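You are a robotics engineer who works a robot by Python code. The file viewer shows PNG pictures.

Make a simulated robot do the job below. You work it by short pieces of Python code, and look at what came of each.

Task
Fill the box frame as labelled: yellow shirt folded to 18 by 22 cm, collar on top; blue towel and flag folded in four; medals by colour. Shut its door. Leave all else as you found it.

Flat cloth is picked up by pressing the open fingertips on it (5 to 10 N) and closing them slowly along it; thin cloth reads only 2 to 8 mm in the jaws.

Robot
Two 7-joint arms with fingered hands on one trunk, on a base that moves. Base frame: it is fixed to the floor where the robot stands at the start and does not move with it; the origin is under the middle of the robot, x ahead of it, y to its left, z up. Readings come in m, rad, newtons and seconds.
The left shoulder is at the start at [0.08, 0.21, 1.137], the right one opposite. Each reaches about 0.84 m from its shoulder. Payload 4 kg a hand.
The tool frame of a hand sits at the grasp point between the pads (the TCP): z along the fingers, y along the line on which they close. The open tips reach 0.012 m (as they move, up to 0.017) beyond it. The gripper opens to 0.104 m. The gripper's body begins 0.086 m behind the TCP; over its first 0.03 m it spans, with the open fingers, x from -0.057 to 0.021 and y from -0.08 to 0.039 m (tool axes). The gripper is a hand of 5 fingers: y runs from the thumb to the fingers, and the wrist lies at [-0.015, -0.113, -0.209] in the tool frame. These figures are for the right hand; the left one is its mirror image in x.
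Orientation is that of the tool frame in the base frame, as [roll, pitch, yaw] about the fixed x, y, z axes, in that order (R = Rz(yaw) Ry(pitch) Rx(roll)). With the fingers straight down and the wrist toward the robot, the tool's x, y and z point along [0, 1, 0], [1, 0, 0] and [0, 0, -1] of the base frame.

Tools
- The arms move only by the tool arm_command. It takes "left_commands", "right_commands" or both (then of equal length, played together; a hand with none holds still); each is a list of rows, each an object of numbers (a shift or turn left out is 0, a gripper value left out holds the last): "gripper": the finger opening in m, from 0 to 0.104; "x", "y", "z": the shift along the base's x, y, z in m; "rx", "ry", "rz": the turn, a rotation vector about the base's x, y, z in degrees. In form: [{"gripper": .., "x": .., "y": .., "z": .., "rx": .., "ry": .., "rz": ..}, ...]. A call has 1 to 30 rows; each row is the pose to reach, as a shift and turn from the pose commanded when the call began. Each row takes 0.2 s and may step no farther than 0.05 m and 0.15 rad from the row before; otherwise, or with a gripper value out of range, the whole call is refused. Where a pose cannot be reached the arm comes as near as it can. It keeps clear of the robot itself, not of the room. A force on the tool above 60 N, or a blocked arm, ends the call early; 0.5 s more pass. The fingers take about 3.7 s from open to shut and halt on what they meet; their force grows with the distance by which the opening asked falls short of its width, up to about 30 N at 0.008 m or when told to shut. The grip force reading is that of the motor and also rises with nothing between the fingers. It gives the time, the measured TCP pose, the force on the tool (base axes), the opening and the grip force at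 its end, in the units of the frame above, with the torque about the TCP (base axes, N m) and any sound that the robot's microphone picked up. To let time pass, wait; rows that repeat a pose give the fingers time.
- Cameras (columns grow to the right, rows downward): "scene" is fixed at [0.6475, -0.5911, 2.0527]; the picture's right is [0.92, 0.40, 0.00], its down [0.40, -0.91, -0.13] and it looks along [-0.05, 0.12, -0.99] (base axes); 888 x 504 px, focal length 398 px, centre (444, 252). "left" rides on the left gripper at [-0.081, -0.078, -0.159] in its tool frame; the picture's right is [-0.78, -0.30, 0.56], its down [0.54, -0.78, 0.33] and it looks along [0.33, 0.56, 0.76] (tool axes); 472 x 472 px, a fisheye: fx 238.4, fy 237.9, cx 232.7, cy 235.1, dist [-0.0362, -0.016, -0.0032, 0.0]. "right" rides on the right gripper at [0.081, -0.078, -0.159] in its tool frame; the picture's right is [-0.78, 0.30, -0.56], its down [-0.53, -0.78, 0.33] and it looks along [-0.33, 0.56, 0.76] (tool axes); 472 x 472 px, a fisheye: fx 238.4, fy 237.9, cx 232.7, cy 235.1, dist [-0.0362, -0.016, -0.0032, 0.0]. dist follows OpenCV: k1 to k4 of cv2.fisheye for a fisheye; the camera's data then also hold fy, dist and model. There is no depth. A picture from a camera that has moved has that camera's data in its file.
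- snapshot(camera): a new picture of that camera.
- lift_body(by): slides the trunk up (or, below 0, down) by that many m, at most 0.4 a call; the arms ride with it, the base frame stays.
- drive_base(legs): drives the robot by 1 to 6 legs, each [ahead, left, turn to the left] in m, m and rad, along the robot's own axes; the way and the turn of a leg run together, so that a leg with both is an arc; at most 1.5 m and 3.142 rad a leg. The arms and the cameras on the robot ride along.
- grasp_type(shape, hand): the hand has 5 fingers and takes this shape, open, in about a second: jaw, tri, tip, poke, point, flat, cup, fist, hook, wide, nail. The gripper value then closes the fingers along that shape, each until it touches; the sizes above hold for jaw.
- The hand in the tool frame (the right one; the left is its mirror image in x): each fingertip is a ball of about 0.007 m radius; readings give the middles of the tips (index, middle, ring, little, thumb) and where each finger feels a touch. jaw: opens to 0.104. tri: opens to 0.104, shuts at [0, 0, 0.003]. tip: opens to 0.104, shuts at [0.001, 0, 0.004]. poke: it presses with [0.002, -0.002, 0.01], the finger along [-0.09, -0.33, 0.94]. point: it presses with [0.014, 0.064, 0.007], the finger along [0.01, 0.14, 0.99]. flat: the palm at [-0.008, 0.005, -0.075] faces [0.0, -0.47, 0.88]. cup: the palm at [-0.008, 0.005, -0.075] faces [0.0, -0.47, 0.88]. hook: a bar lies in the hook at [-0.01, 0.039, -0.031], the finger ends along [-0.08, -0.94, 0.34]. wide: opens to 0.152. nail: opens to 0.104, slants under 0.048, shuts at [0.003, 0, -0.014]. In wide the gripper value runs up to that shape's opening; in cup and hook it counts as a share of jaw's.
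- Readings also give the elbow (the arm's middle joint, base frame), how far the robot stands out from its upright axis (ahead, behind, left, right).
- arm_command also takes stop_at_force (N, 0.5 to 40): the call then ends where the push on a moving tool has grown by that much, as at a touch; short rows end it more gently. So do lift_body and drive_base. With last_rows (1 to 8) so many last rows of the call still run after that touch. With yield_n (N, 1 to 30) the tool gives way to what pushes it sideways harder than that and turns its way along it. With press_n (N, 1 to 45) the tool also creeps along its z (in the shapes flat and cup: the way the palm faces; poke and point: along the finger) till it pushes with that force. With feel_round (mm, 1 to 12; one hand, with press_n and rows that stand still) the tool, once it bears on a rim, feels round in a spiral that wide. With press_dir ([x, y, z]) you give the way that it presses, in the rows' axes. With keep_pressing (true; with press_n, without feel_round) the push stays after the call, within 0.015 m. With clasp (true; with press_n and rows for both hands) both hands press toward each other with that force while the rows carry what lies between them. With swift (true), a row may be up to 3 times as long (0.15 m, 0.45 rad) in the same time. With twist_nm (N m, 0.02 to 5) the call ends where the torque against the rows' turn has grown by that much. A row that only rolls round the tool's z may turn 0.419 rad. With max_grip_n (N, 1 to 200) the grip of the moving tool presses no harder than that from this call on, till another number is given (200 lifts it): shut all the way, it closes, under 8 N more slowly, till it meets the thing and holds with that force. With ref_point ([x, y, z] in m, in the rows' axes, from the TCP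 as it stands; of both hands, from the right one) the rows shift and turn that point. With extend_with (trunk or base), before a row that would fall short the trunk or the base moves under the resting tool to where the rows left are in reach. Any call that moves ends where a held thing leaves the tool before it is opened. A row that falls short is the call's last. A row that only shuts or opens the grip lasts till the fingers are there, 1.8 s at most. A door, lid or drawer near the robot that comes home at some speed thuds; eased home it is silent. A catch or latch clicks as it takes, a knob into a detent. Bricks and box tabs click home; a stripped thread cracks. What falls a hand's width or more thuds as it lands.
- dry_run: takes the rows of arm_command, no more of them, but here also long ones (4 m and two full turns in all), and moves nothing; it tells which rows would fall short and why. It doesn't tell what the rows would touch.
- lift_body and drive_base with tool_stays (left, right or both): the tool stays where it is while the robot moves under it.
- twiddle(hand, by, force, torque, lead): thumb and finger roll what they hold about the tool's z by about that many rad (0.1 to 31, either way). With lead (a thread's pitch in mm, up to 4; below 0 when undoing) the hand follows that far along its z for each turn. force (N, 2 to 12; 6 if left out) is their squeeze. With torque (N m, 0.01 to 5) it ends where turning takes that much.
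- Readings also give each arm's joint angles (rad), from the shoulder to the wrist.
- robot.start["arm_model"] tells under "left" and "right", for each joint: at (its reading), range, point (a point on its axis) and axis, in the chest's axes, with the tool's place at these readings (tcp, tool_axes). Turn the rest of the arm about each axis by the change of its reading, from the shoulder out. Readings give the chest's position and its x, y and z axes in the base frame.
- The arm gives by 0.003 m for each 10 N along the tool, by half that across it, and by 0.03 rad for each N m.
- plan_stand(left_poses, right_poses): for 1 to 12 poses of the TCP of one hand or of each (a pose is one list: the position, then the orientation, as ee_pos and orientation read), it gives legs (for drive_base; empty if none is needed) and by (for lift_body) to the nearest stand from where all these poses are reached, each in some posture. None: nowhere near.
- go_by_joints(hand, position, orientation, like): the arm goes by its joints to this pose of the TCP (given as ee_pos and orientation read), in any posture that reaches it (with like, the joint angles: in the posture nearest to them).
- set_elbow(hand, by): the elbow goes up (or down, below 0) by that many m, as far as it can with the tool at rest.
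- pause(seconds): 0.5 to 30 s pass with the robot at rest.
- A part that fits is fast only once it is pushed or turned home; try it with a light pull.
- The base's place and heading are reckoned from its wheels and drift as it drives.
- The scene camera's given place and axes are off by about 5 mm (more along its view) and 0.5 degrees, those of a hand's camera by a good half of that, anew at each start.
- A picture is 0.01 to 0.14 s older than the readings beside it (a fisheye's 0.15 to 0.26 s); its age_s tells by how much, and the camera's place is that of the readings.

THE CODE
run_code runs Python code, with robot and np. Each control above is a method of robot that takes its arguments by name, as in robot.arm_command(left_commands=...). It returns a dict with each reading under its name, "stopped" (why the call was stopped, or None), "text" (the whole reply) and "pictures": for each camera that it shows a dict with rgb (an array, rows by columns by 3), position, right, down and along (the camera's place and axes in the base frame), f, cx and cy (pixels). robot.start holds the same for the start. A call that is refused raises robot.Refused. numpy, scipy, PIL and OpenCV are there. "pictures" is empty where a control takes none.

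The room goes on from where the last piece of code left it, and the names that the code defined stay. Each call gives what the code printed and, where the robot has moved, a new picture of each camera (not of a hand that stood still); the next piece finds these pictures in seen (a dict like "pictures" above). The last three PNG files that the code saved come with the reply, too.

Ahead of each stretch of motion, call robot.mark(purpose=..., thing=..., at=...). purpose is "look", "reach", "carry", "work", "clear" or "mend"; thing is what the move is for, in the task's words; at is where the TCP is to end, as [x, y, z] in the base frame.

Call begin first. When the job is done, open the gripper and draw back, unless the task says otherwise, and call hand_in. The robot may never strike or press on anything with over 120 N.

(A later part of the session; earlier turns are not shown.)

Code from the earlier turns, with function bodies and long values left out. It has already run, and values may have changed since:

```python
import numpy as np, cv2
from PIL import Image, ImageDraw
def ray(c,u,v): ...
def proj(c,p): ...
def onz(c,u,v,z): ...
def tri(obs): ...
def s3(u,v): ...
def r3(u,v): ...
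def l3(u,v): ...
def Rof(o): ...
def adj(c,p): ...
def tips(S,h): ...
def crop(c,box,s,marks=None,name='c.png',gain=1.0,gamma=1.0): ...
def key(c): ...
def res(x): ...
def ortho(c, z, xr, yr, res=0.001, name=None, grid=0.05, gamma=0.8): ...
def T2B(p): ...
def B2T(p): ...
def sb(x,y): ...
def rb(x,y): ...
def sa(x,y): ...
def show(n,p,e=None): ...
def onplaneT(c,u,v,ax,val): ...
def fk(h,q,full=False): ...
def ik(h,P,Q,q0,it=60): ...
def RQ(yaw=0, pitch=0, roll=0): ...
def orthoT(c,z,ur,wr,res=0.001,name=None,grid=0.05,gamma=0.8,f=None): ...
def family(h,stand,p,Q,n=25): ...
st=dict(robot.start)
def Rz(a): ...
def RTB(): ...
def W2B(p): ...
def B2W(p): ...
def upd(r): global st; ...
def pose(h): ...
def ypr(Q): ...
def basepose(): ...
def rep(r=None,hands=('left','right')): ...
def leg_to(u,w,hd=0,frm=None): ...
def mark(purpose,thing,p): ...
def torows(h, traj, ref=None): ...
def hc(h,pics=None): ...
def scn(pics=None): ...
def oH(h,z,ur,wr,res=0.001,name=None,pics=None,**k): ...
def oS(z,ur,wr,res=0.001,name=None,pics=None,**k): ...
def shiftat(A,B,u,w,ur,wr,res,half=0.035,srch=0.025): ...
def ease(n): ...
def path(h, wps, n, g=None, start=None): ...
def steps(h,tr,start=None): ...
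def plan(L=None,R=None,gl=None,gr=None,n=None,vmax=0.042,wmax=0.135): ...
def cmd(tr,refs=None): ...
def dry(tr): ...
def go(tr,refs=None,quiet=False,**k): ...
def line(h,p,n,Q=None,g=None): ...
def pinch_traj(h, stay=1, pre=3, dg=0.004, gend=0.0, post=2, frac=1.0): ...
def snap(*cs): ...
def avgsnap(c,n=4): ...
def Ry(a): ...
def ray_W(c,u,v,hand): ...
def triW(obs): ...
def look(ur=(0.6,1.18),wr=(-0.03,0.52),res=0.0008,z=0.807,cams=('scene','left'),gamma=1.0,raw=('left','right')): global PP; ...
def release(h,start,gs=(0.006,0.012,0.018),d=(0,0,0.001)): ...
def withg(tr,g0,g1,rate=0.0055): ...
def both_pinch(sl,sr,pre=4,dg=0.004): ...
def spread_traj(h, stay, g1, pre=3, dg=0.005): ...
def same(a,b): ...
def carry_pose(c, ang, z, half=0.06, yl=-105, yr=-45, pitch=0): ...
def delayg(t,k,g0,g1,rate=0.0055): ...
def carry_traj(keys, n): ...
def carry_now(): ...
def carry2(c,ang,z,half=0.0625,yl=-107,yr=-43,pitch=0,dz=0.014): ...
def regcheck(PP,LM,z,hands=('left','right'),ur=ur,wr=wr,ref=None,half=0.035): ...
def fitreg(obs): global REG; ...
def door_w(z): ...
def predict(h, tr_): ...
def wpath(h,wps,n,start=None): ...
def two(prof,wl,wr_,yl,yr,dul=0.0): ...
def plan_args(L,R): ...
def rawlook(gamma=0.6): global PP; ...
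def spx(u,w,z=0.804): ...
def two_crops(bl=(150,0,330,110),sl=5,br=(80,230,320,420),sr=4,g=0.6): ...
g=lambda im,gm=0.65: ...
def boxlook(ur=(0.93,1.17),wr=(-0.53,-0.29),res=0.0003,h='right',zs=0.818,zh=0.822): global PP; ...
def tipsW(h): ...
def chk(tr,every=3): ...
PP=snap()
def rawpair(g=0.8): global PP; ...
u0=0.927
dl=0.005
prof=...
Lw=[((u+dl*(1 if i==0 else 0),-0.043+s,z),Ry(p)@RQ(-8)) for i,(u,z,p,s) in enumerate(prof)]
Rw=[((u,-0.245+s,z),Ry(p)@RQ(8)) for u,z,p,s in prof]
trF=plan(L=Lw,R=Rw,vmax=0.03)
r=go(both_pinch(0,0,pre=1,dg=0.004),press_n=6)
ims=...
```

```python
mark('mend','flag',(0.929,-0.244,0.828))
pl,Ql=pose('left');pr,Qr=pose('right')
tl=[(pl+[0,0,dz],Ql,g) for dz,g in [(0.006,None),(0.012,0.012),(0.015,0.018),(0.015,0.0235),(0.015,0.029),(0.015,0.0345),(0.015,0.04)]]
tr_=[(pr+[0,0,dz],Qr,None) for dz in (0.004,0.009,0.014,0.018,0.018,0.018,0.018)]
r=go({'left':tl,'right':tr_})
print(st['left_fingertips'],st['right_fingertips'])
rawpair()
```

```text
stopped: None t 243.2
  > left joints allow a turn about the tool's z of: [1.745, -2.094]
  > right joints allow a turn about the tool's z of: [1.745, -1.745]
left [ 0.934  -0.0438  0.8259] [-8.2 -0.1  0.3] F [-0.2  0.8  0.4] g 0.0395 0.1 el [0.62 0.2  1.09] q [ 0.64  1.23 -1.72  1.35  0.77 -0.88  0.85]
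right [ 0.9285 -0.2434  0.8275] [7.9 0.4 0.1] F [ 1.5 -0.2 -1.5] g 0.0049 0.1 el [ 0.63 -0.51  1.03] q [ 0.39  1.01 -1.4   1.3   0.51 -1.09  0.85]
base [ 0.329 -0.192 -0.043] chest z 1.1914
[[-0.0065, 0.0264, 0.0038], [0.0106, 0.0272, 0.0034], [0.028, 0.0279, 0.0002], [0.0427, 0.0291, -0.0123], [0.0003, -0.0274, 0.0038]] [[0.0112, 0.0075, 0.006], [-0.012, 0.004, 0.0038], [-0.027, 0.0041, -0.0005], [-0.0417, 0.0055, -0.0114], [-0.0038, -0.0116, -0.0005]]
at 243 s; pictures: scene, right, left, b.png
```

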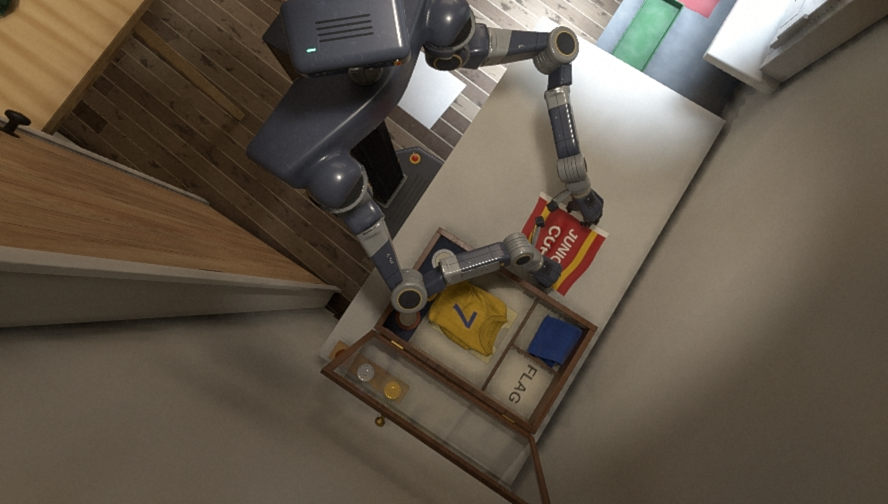

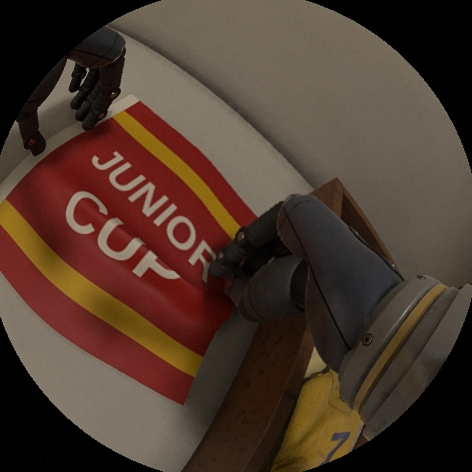

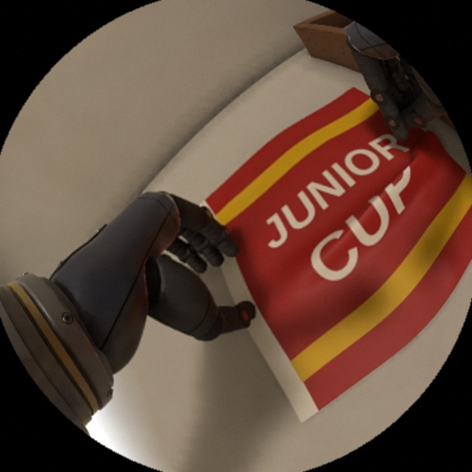

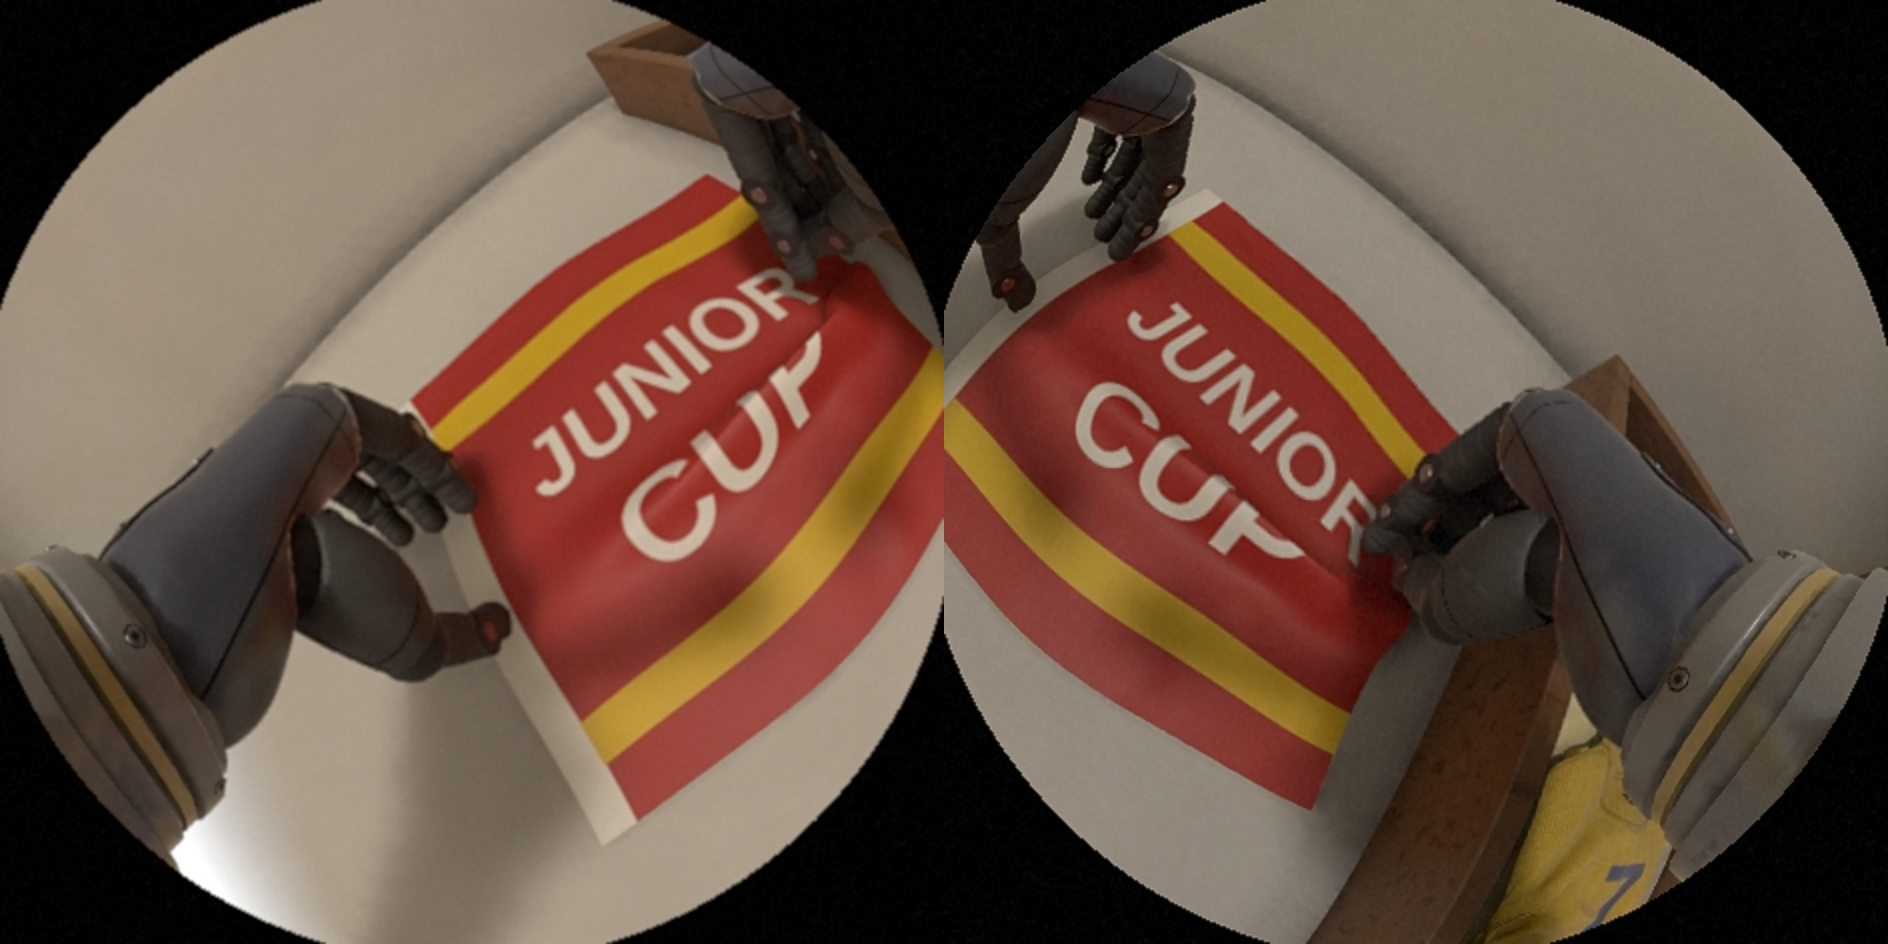

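```python
ur=(0.78,1.08);wr=(-0.30,0.01)
PP['left']=avgsnap('left');PP['right']=avgsnap('right')
a=oH('left',0.804,ur,wr,0.00035,pics=PP)[0];b=oH('right',0.804,ur,wr,0.00035,pics=PP)[0]
g=lambda im,gm=0.65:(255*(np.array(im)/255.)**gm).astype(np.uint8)
Image.fromarray(np.hstack([g(a),g(b)])).save('o.png')
ims=[crop(PP['left'],(360,80,470,190),7,None,None,gamma=0.55),crop(PP['right'],(150,225,260,335),7,None,None,gamma=0.55)]
Image.fromarray(np.hstack([np.array(i) for i in ims])).save('c.png')
```

```text
at 243 s; pictures: o.png, c.png
```

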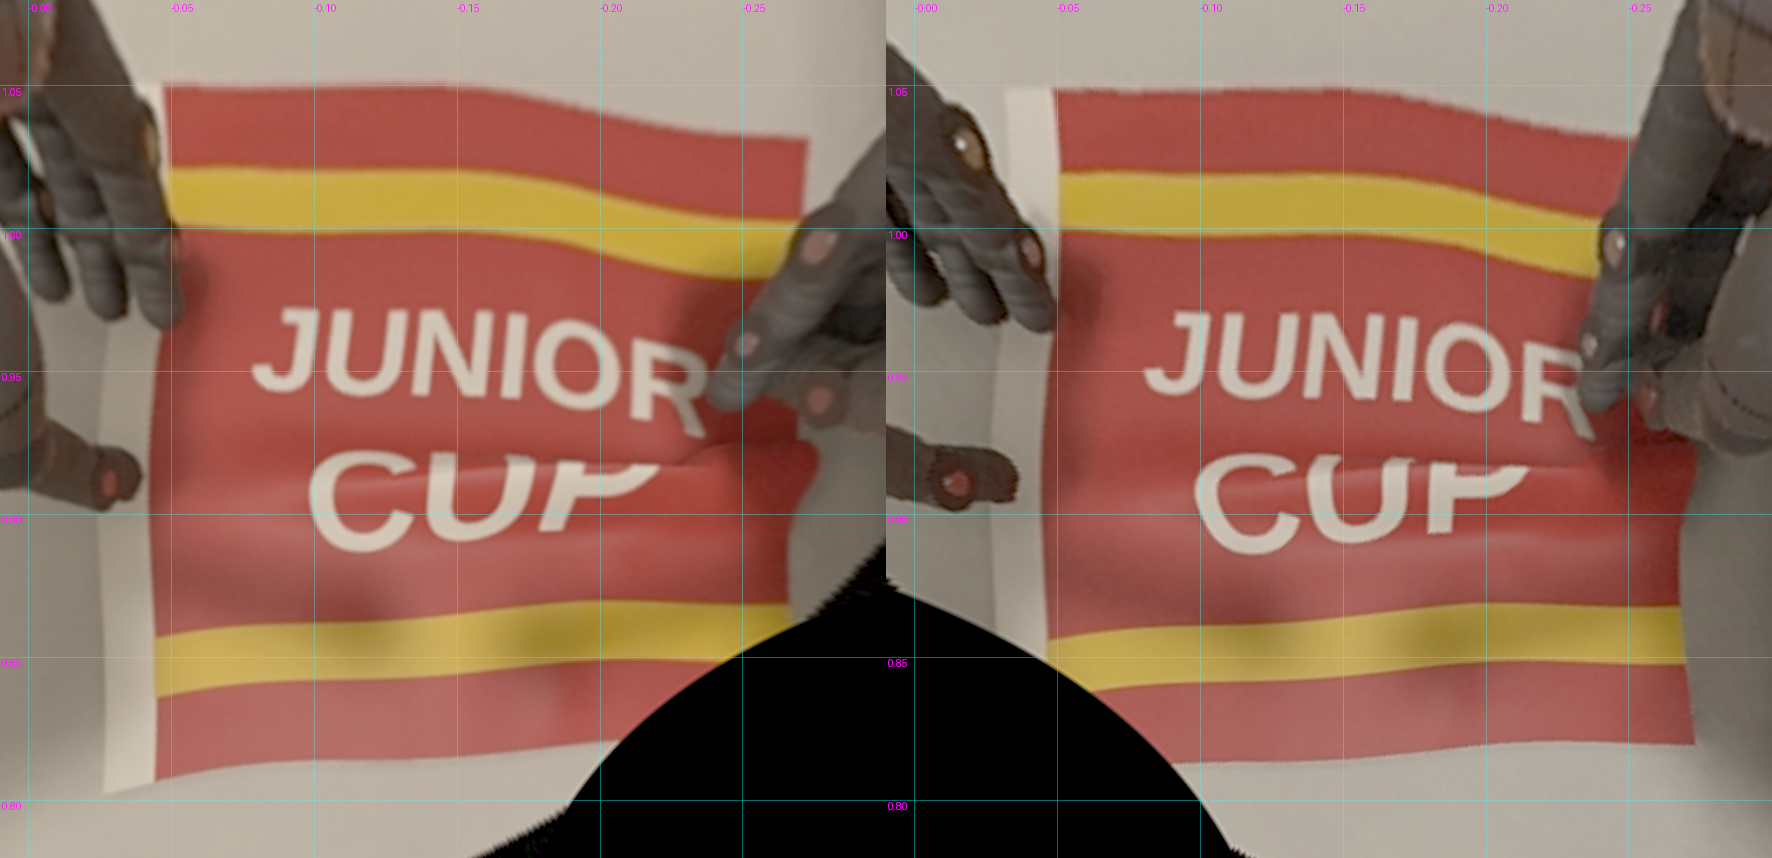

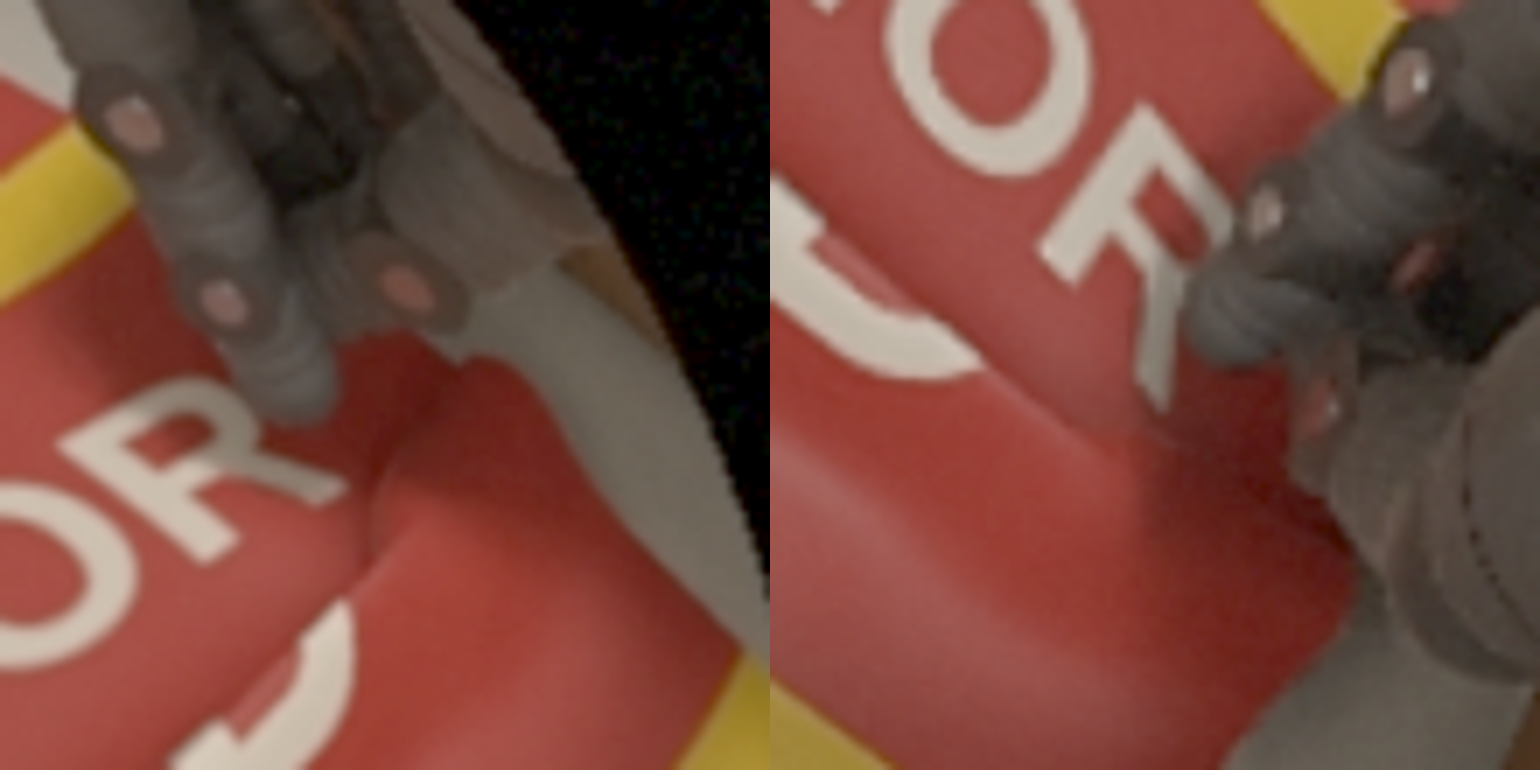

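```python
mark('mend','flag',(0.926,-0.245,0.815))
pr,Qr=pose('right')
tR=[(pr+[0,0,0.001*i],Qr,g) for i,g in enumerate((0.011,0.017,0.023,0.029,0.035,0.04))]
tR+=[(a,b,0.043) for a,b,_ in wpath('right',[((0.926,-0.245,0.8155),RQ(8))],3,start=tR[-1][:2])]
tL=[(a,b,0.043) for a,b,_ in wpath('left',[((0.927,-0.047,0.826),RQ(-8,1.5)),((0.926,-0.047,0.816),RQ(-8,1.5))],9)]
r=go({'left':tL,'right':tR})
print(st['left_fingertips'],st['right_fingertips'])
mark('work','flag',(0.926,-0.245,0.813))
r=go(both_pinch(0,0,pre=3,dg=0.004),press_n=5)
print(st['left_fingertips'],st['right_fingertips'])
def pinchzoom():
    global PP
    rawpair()
    ims=[crop(PP['left'],(185,230,285,330),5,None,None,gamma=0.55),crop(PP['right'],(20,80,120,180),5,None,None,gamma=0.55),
     crop(PP['left'],(360,80,460,180),5,None,None,gamma=0.55),crop(PP['right'],(170,235,270,335),5,None,None,gamma=0.55)]
    Image.fromarray(np.hstack([np.array(i) for i in ims])).resize((1900,475)).save('c.png')
pinchzoom()
```

```text
stopped: None t 245.5
  > left joints allow a turn about the tool's z of: [0.349, -2.094]
  > right joints allow a turn about the tool's z of: [1.745, -1.745]
left [ 0.9265 -0.0469  0.8161] [-8.2  1.7  0.1] F [-1.  -0.6  0.8] g 0.0424 0.1 el [0.61 0.21 1.08] q [ 0.67  1.18 -1.73  1.39  0.68 -0.86  0.9 ]
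right [ 0.9264 -0.2448  0.8156] [ 7.9 -0.1 -0.2] F [ 2.1 -1.2  0.3] g 0.0411 0.0 el [ 0.63 -0.51  1.02] q [ 0.39  0.99 -1.41  1.28  0.5  -1.08  0.84]
base [ 0.329 -0.192 -0.043] chest z 1.1915
[[-0.0063, 0.0286, 0.0038], [0.0112, 0.0283, 0.0043], [0.0281, 0.0286, 0.0001], [0.0429, 0.0308, -0.0122], [0.0001, -0.0302, 0.0026]] [[0.0061, 0.0288, 0.0044], [-0.0105, 0.0273, 0.0044], [-0.0276, 0.0291, 0.0003], [-0.0431, 0.0309, -0.0116], [0.0004, -0.0283, 0.0029]]
stopped: None t 252.6
  > left joints allow a turn about the tool's z of: [0.349, -2.094]
  > right joints allow a turn about the tool's z of: [1.745, -1.745]
left [ 0.9265 -0.0474  0.8124] [-8.2  1.9  0. ] F [-0.6 -0.7  5. ] g 0.0034 30.0 el [0.61 0.21 1.08] q [ 0.67  1.17 -1.73  1.38  0.67 -0.85  0.9 ]
right [ 0.926  -0.244   0.8107] [8.  0.2 0. ] F [ 1.8 -0.1  5.4] g 0.007 30.0 el [ 0.63 -0.51  1.02] q [ 0.38  0.97 -1.41  1.27  0.49 -1.06  0.84]
base [ 0.329 -0.192  0.014] chest z 1.1915
[[-0.0032, 0.0121, 0.0037], [0.0109, 0.0055, 0.0022], [0.0286, 0.0038, 0.0001], [0.0431, 0.0065, -0.0121], [-0.0003, 0.0, 0.0002]] [[0.002, 0.0113, 0.0025], [-0.0108, 0.0098, 0.0026], [-0.0266, 0.0058, 0.0003], [-0.0431, 0.0081, -0.0113], [-0.0003, -0.0027, 0.0001]]
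at 253 s; pictures: scene, right, left, b.png, c.png
```

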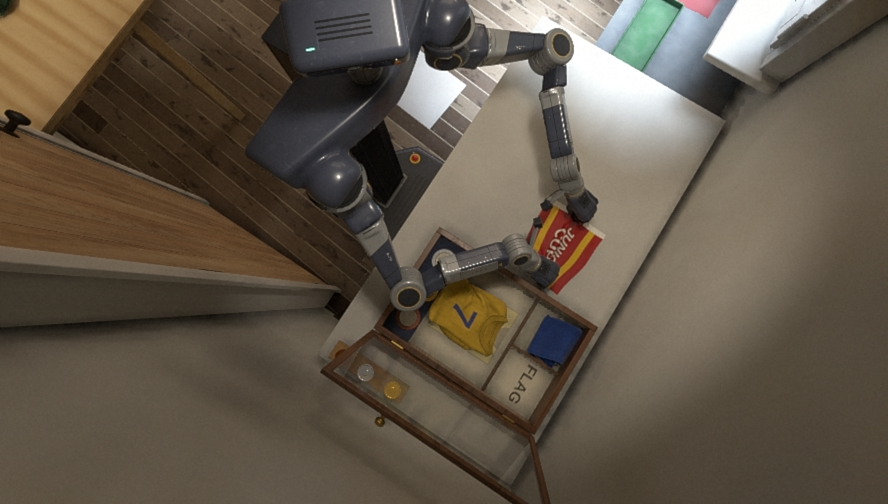

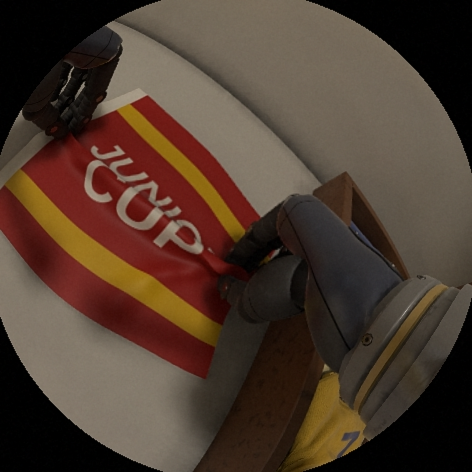

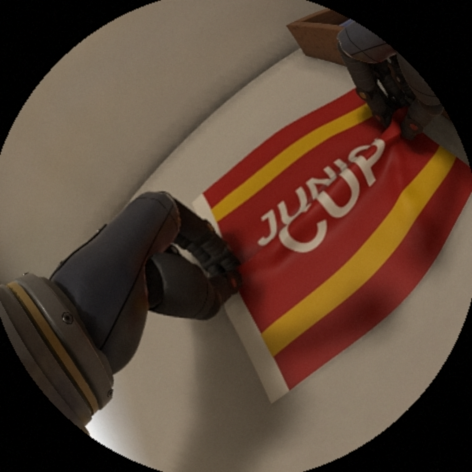

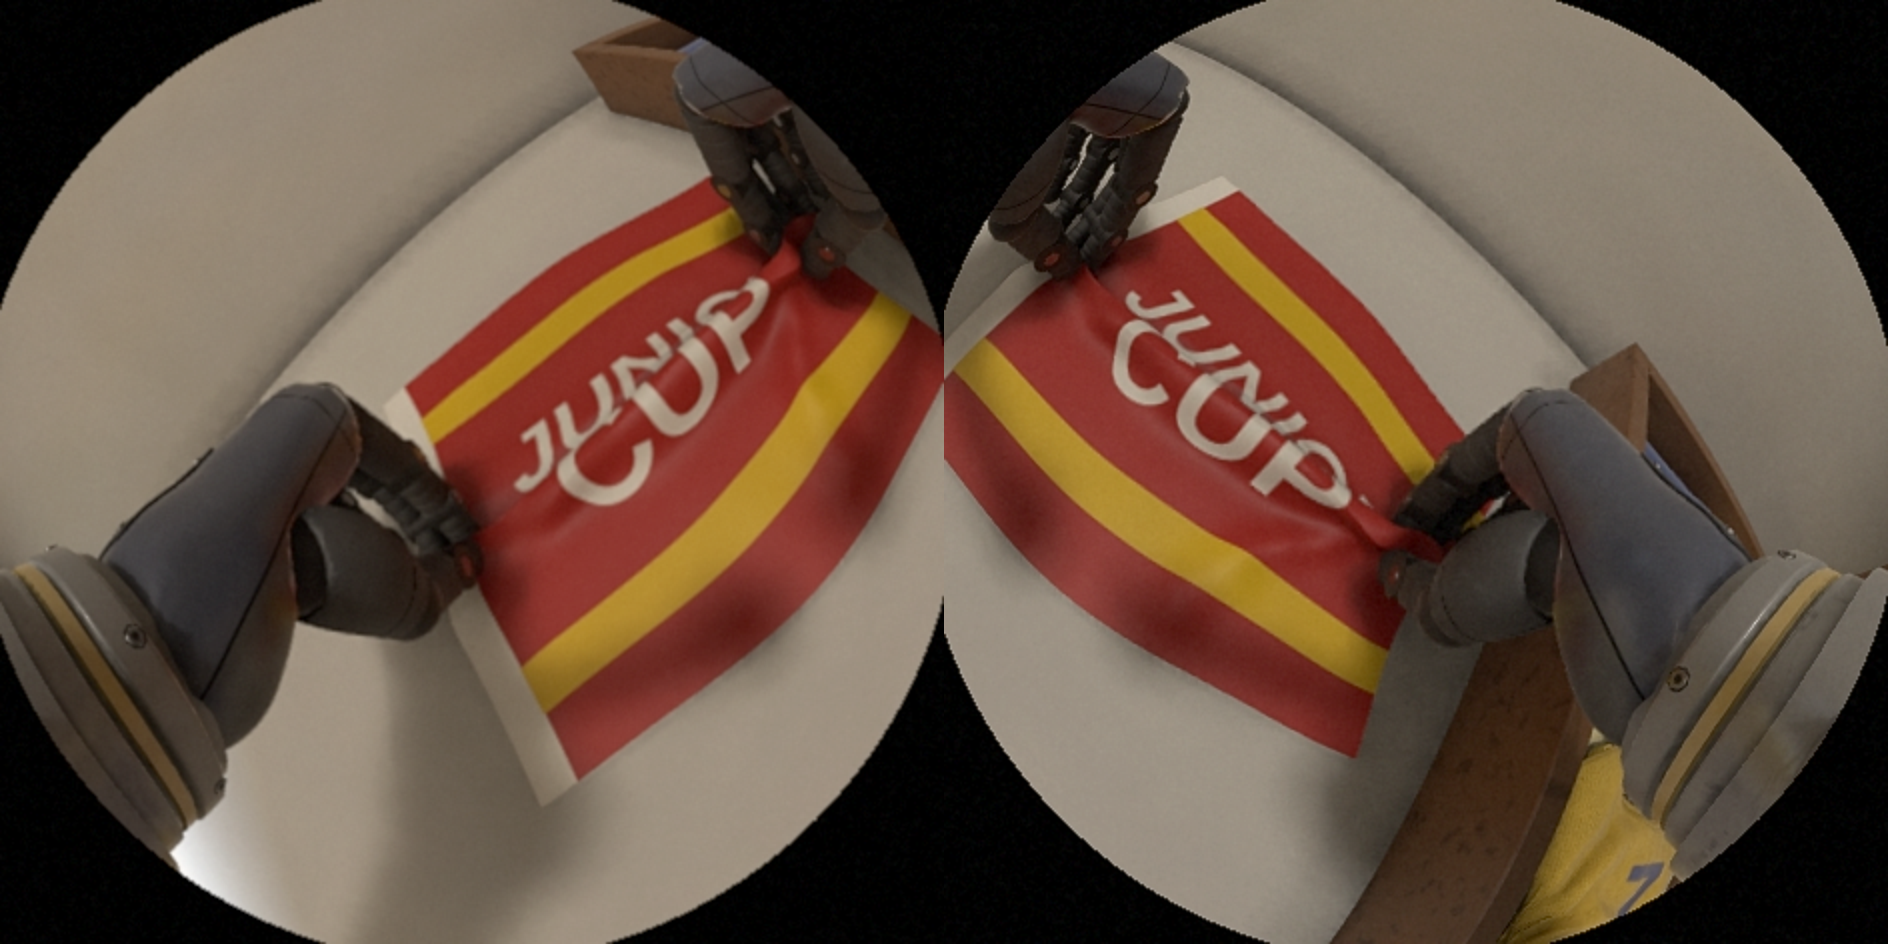

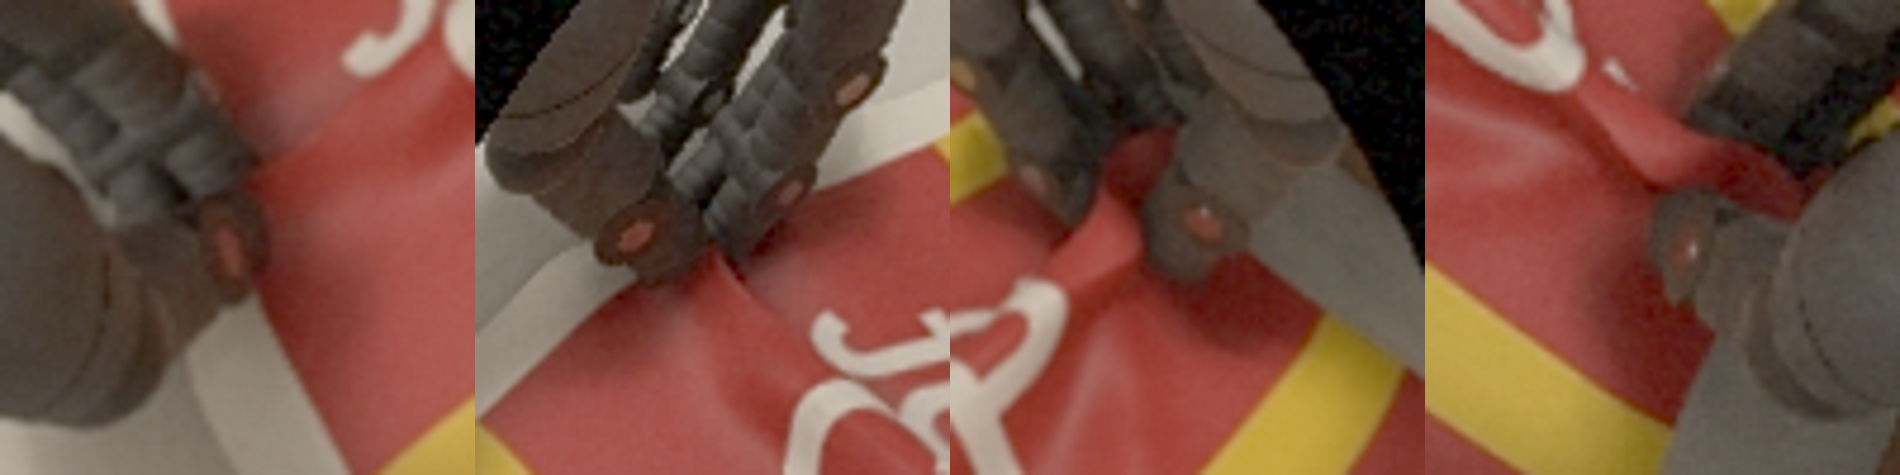

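```python
mark('work','flag',(0.93,-0.243,0.86))
tr=plan(L=[((0.93,-0.046,0.86),Ry(1)@RQ(-8))],R=[((0.93,-0.243,0.858),Ry(1)@RQ(8))],n=5)
r=go(tr)
print(st['left_fingertips'],st['right_fingertips'])
pinchzoom()
```

```text
stopped: None t 254.2
  > left joints allow a turn about the tool's z of: [1.92, -2.094]
  > right joints allow a turn about the tool's z of: [1.745, -1.745]
left [ 0.9301 -0.0457  0.858 ] [-7.7  0.9 -0. ] F [0.2 1.1 1. ] g 0.0018 30.1 el [0.62 0.21 1.1 ] q [ 0.67  1.26 -1.67  1.43  0.78 -0.94  0.86]
right [ 0.9302 -0.2437  0.8557] [ 8.1  0.8 -0.2] F [ 1.7 -2.3 -1.9] g 0.0068 30.4 el [ 0.64 -0.51  1.03] q [ 0.38  1.03 -1.36  1.34  0.53 -1.16  0.82]
base [ 0.329 -0.192 -0.043] chest z 1.1924
[[-0.0096, 0.0111, 0.0041], [0.0099, 0.0043, 0.0026], [0.0281, 0.0027, -0.0002], [0.0438, 0.0045, -0.0121], [-0.003, 0.0009, 0.0]] [[0.002, 0.0113, 0.0025], [-0.0108, 0.0098, 0.0026], [-0.0266, 0.0058, 0.0003], [-0.0431, 0.0081, -0.0113], [-0.0003, -0.0027, 0.0001]]
at 254 s; pictures: scene, right, left, b.png, c.png
```

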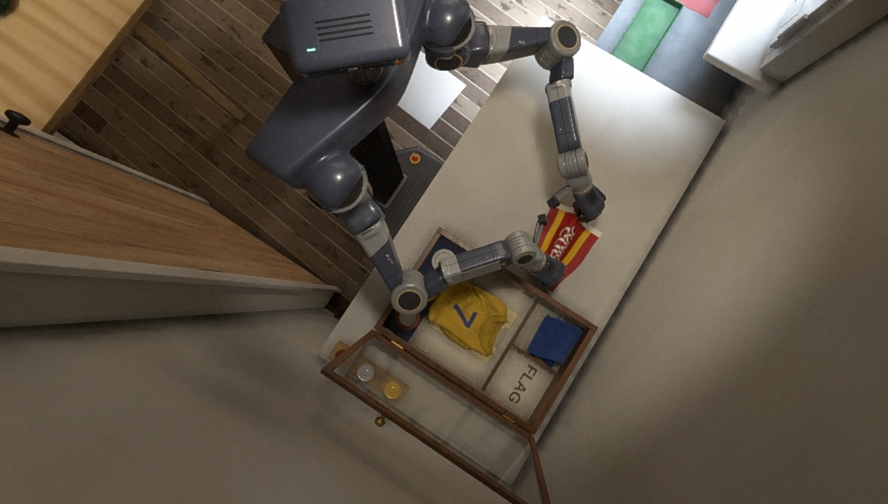

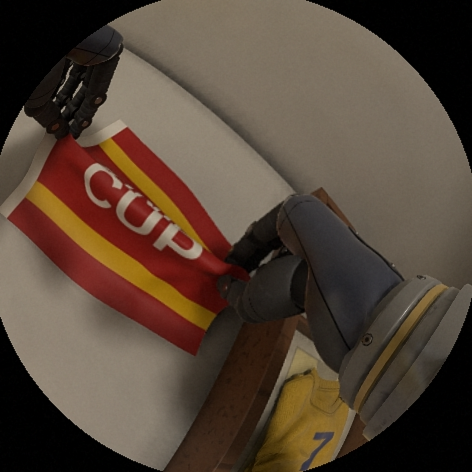

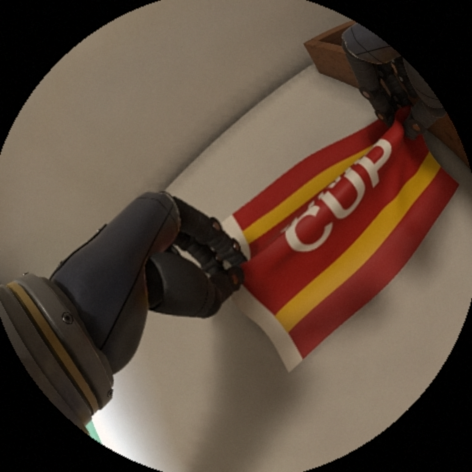

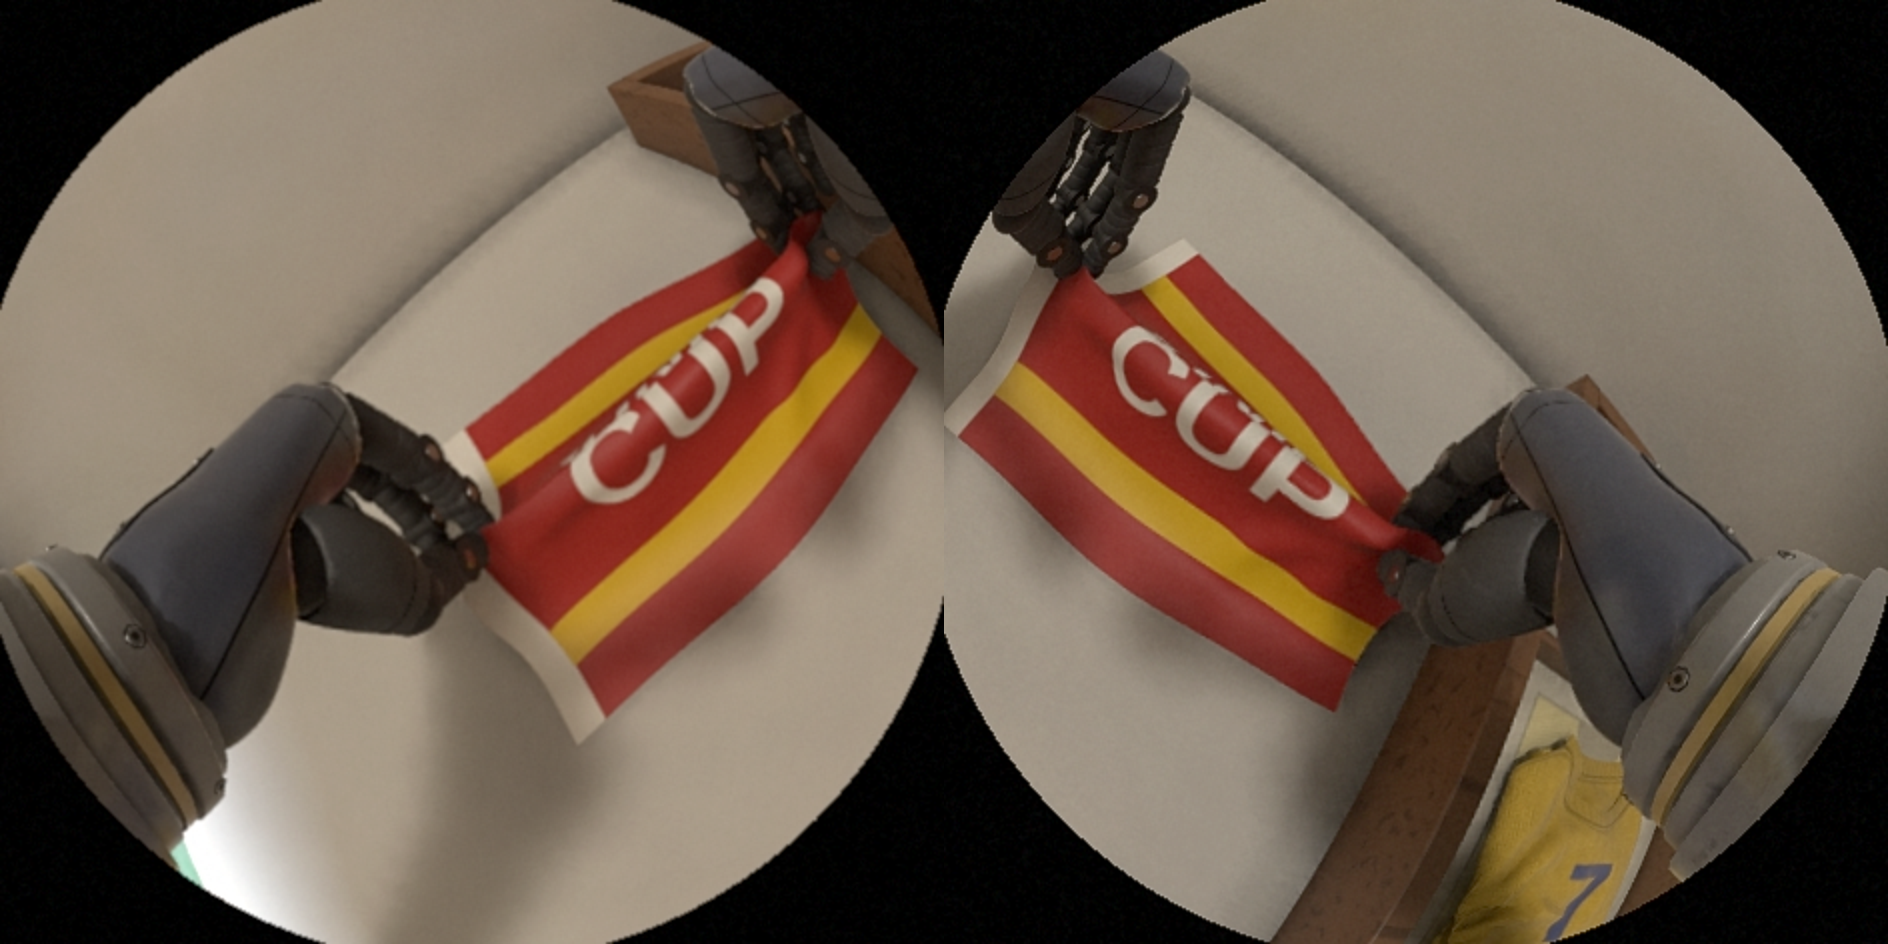

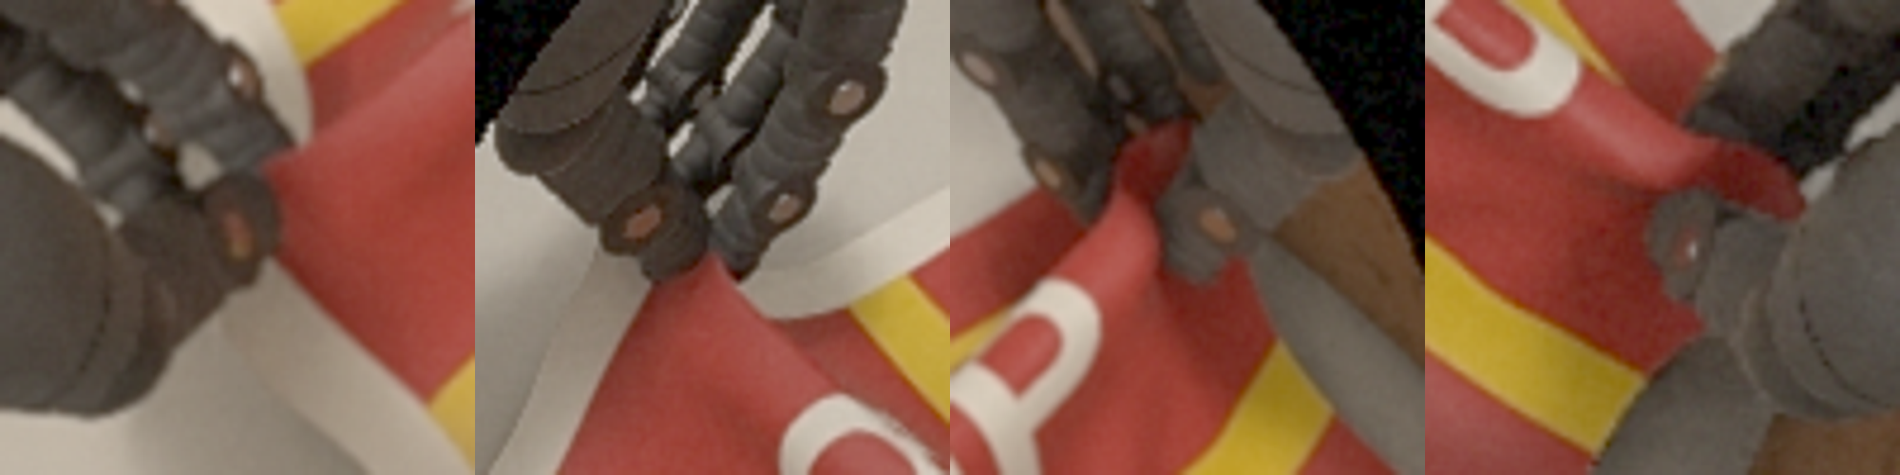

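```python
u0=0.927
prof=[(u0+0.04,0.94,8,0.015),(u0+0.10,0.952,18,0.03),(u0-0.01,0.922,22,0.03),(u0-0.06,0.893,24,0.03),(u0-0.115,0.85,22,0.03),(u0-0.155,0.822,20,0.03)]
dz=[-0.012,-0.014,-0.013,-0.01,-0.005,0];du=[0,0,0.004,0.008,0.011,0.013]
Lw=[((u,-0.047+s,z),Ry(p)@RQ(-8)) for (u,z,p,s) in prof]
Rw=[((u+b,-0.243+s,z+a),Ry(p)@RQ(8)) for (u,z,p,s),a,b in zip(prof,dz,du)]
trF=plan(L=Lw,R=Rw,vmax=0.03);chk(trF)
mark('work','flag',Rw[-1][0])
r=go(trF)
PP=snap();PP['scene']=avgsnap('scene',4)
def tri_ortho(ur,wr,z=0.806,res=0.0005,cams=('scene','left','right'),gm=0.75):
    ims=[np.array((oS(z,ur,wr,res,pics=PP) if c=='scene' else oH(c,z,ur,wr,res,pics=PP))[0]) for c in cams]
    Image.fromarray((255*(np.hstack(ims)/255.)**gm).astype(np.uint8)).save('o.png')
tri_ortho((0.70,0.98),(-0.27,0.04))
rawpair()
```

```text
every row is in reach
left 26 elbow z min 1.010 elbow w 0.212 0.26 end [0.43 0.26 1.01] wrist end [0.6  0.01 0.98] err 0.0001
right 26 elbow z min 0.957 elbow w -0.534 -0.478 end [ 0.54 -0.53  0.96] wrist end [ 0.61 -0.24  0.98] err 0.0002
stopped: None t 259.8
  > left joints allow a turn about the tool's z of: [5.585, -2.094]
  > right joints allow a turn about the tool's z of: [1.396, -1.571]
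left [ 0.7711 -0.0169  0.8216] [-8.8 19.6  3.3] F [ 0.9 -0.9  4.3] g 0.0016 29.7 el [0.42 0.26 1.01] q [ 1.44  0.88 -2.25  2.03 -0.28 -0.87  1.18]
right [ 0.7846 -0.2132  0.8218] [ 8.4 19.9 -2.7] F [ 2.3 -0.2 -0.2] g 0.0042 29.9 el [ 0.54 -0.54  0.96] q [ 0.7   0.65 -1.91  1.84 -0.34 -1.27  1.29]
base [ 0.329 -0.192 -0.043] chest z 1.1917
at 260 s; pictures: scene, right, left, o.png, b.png
```

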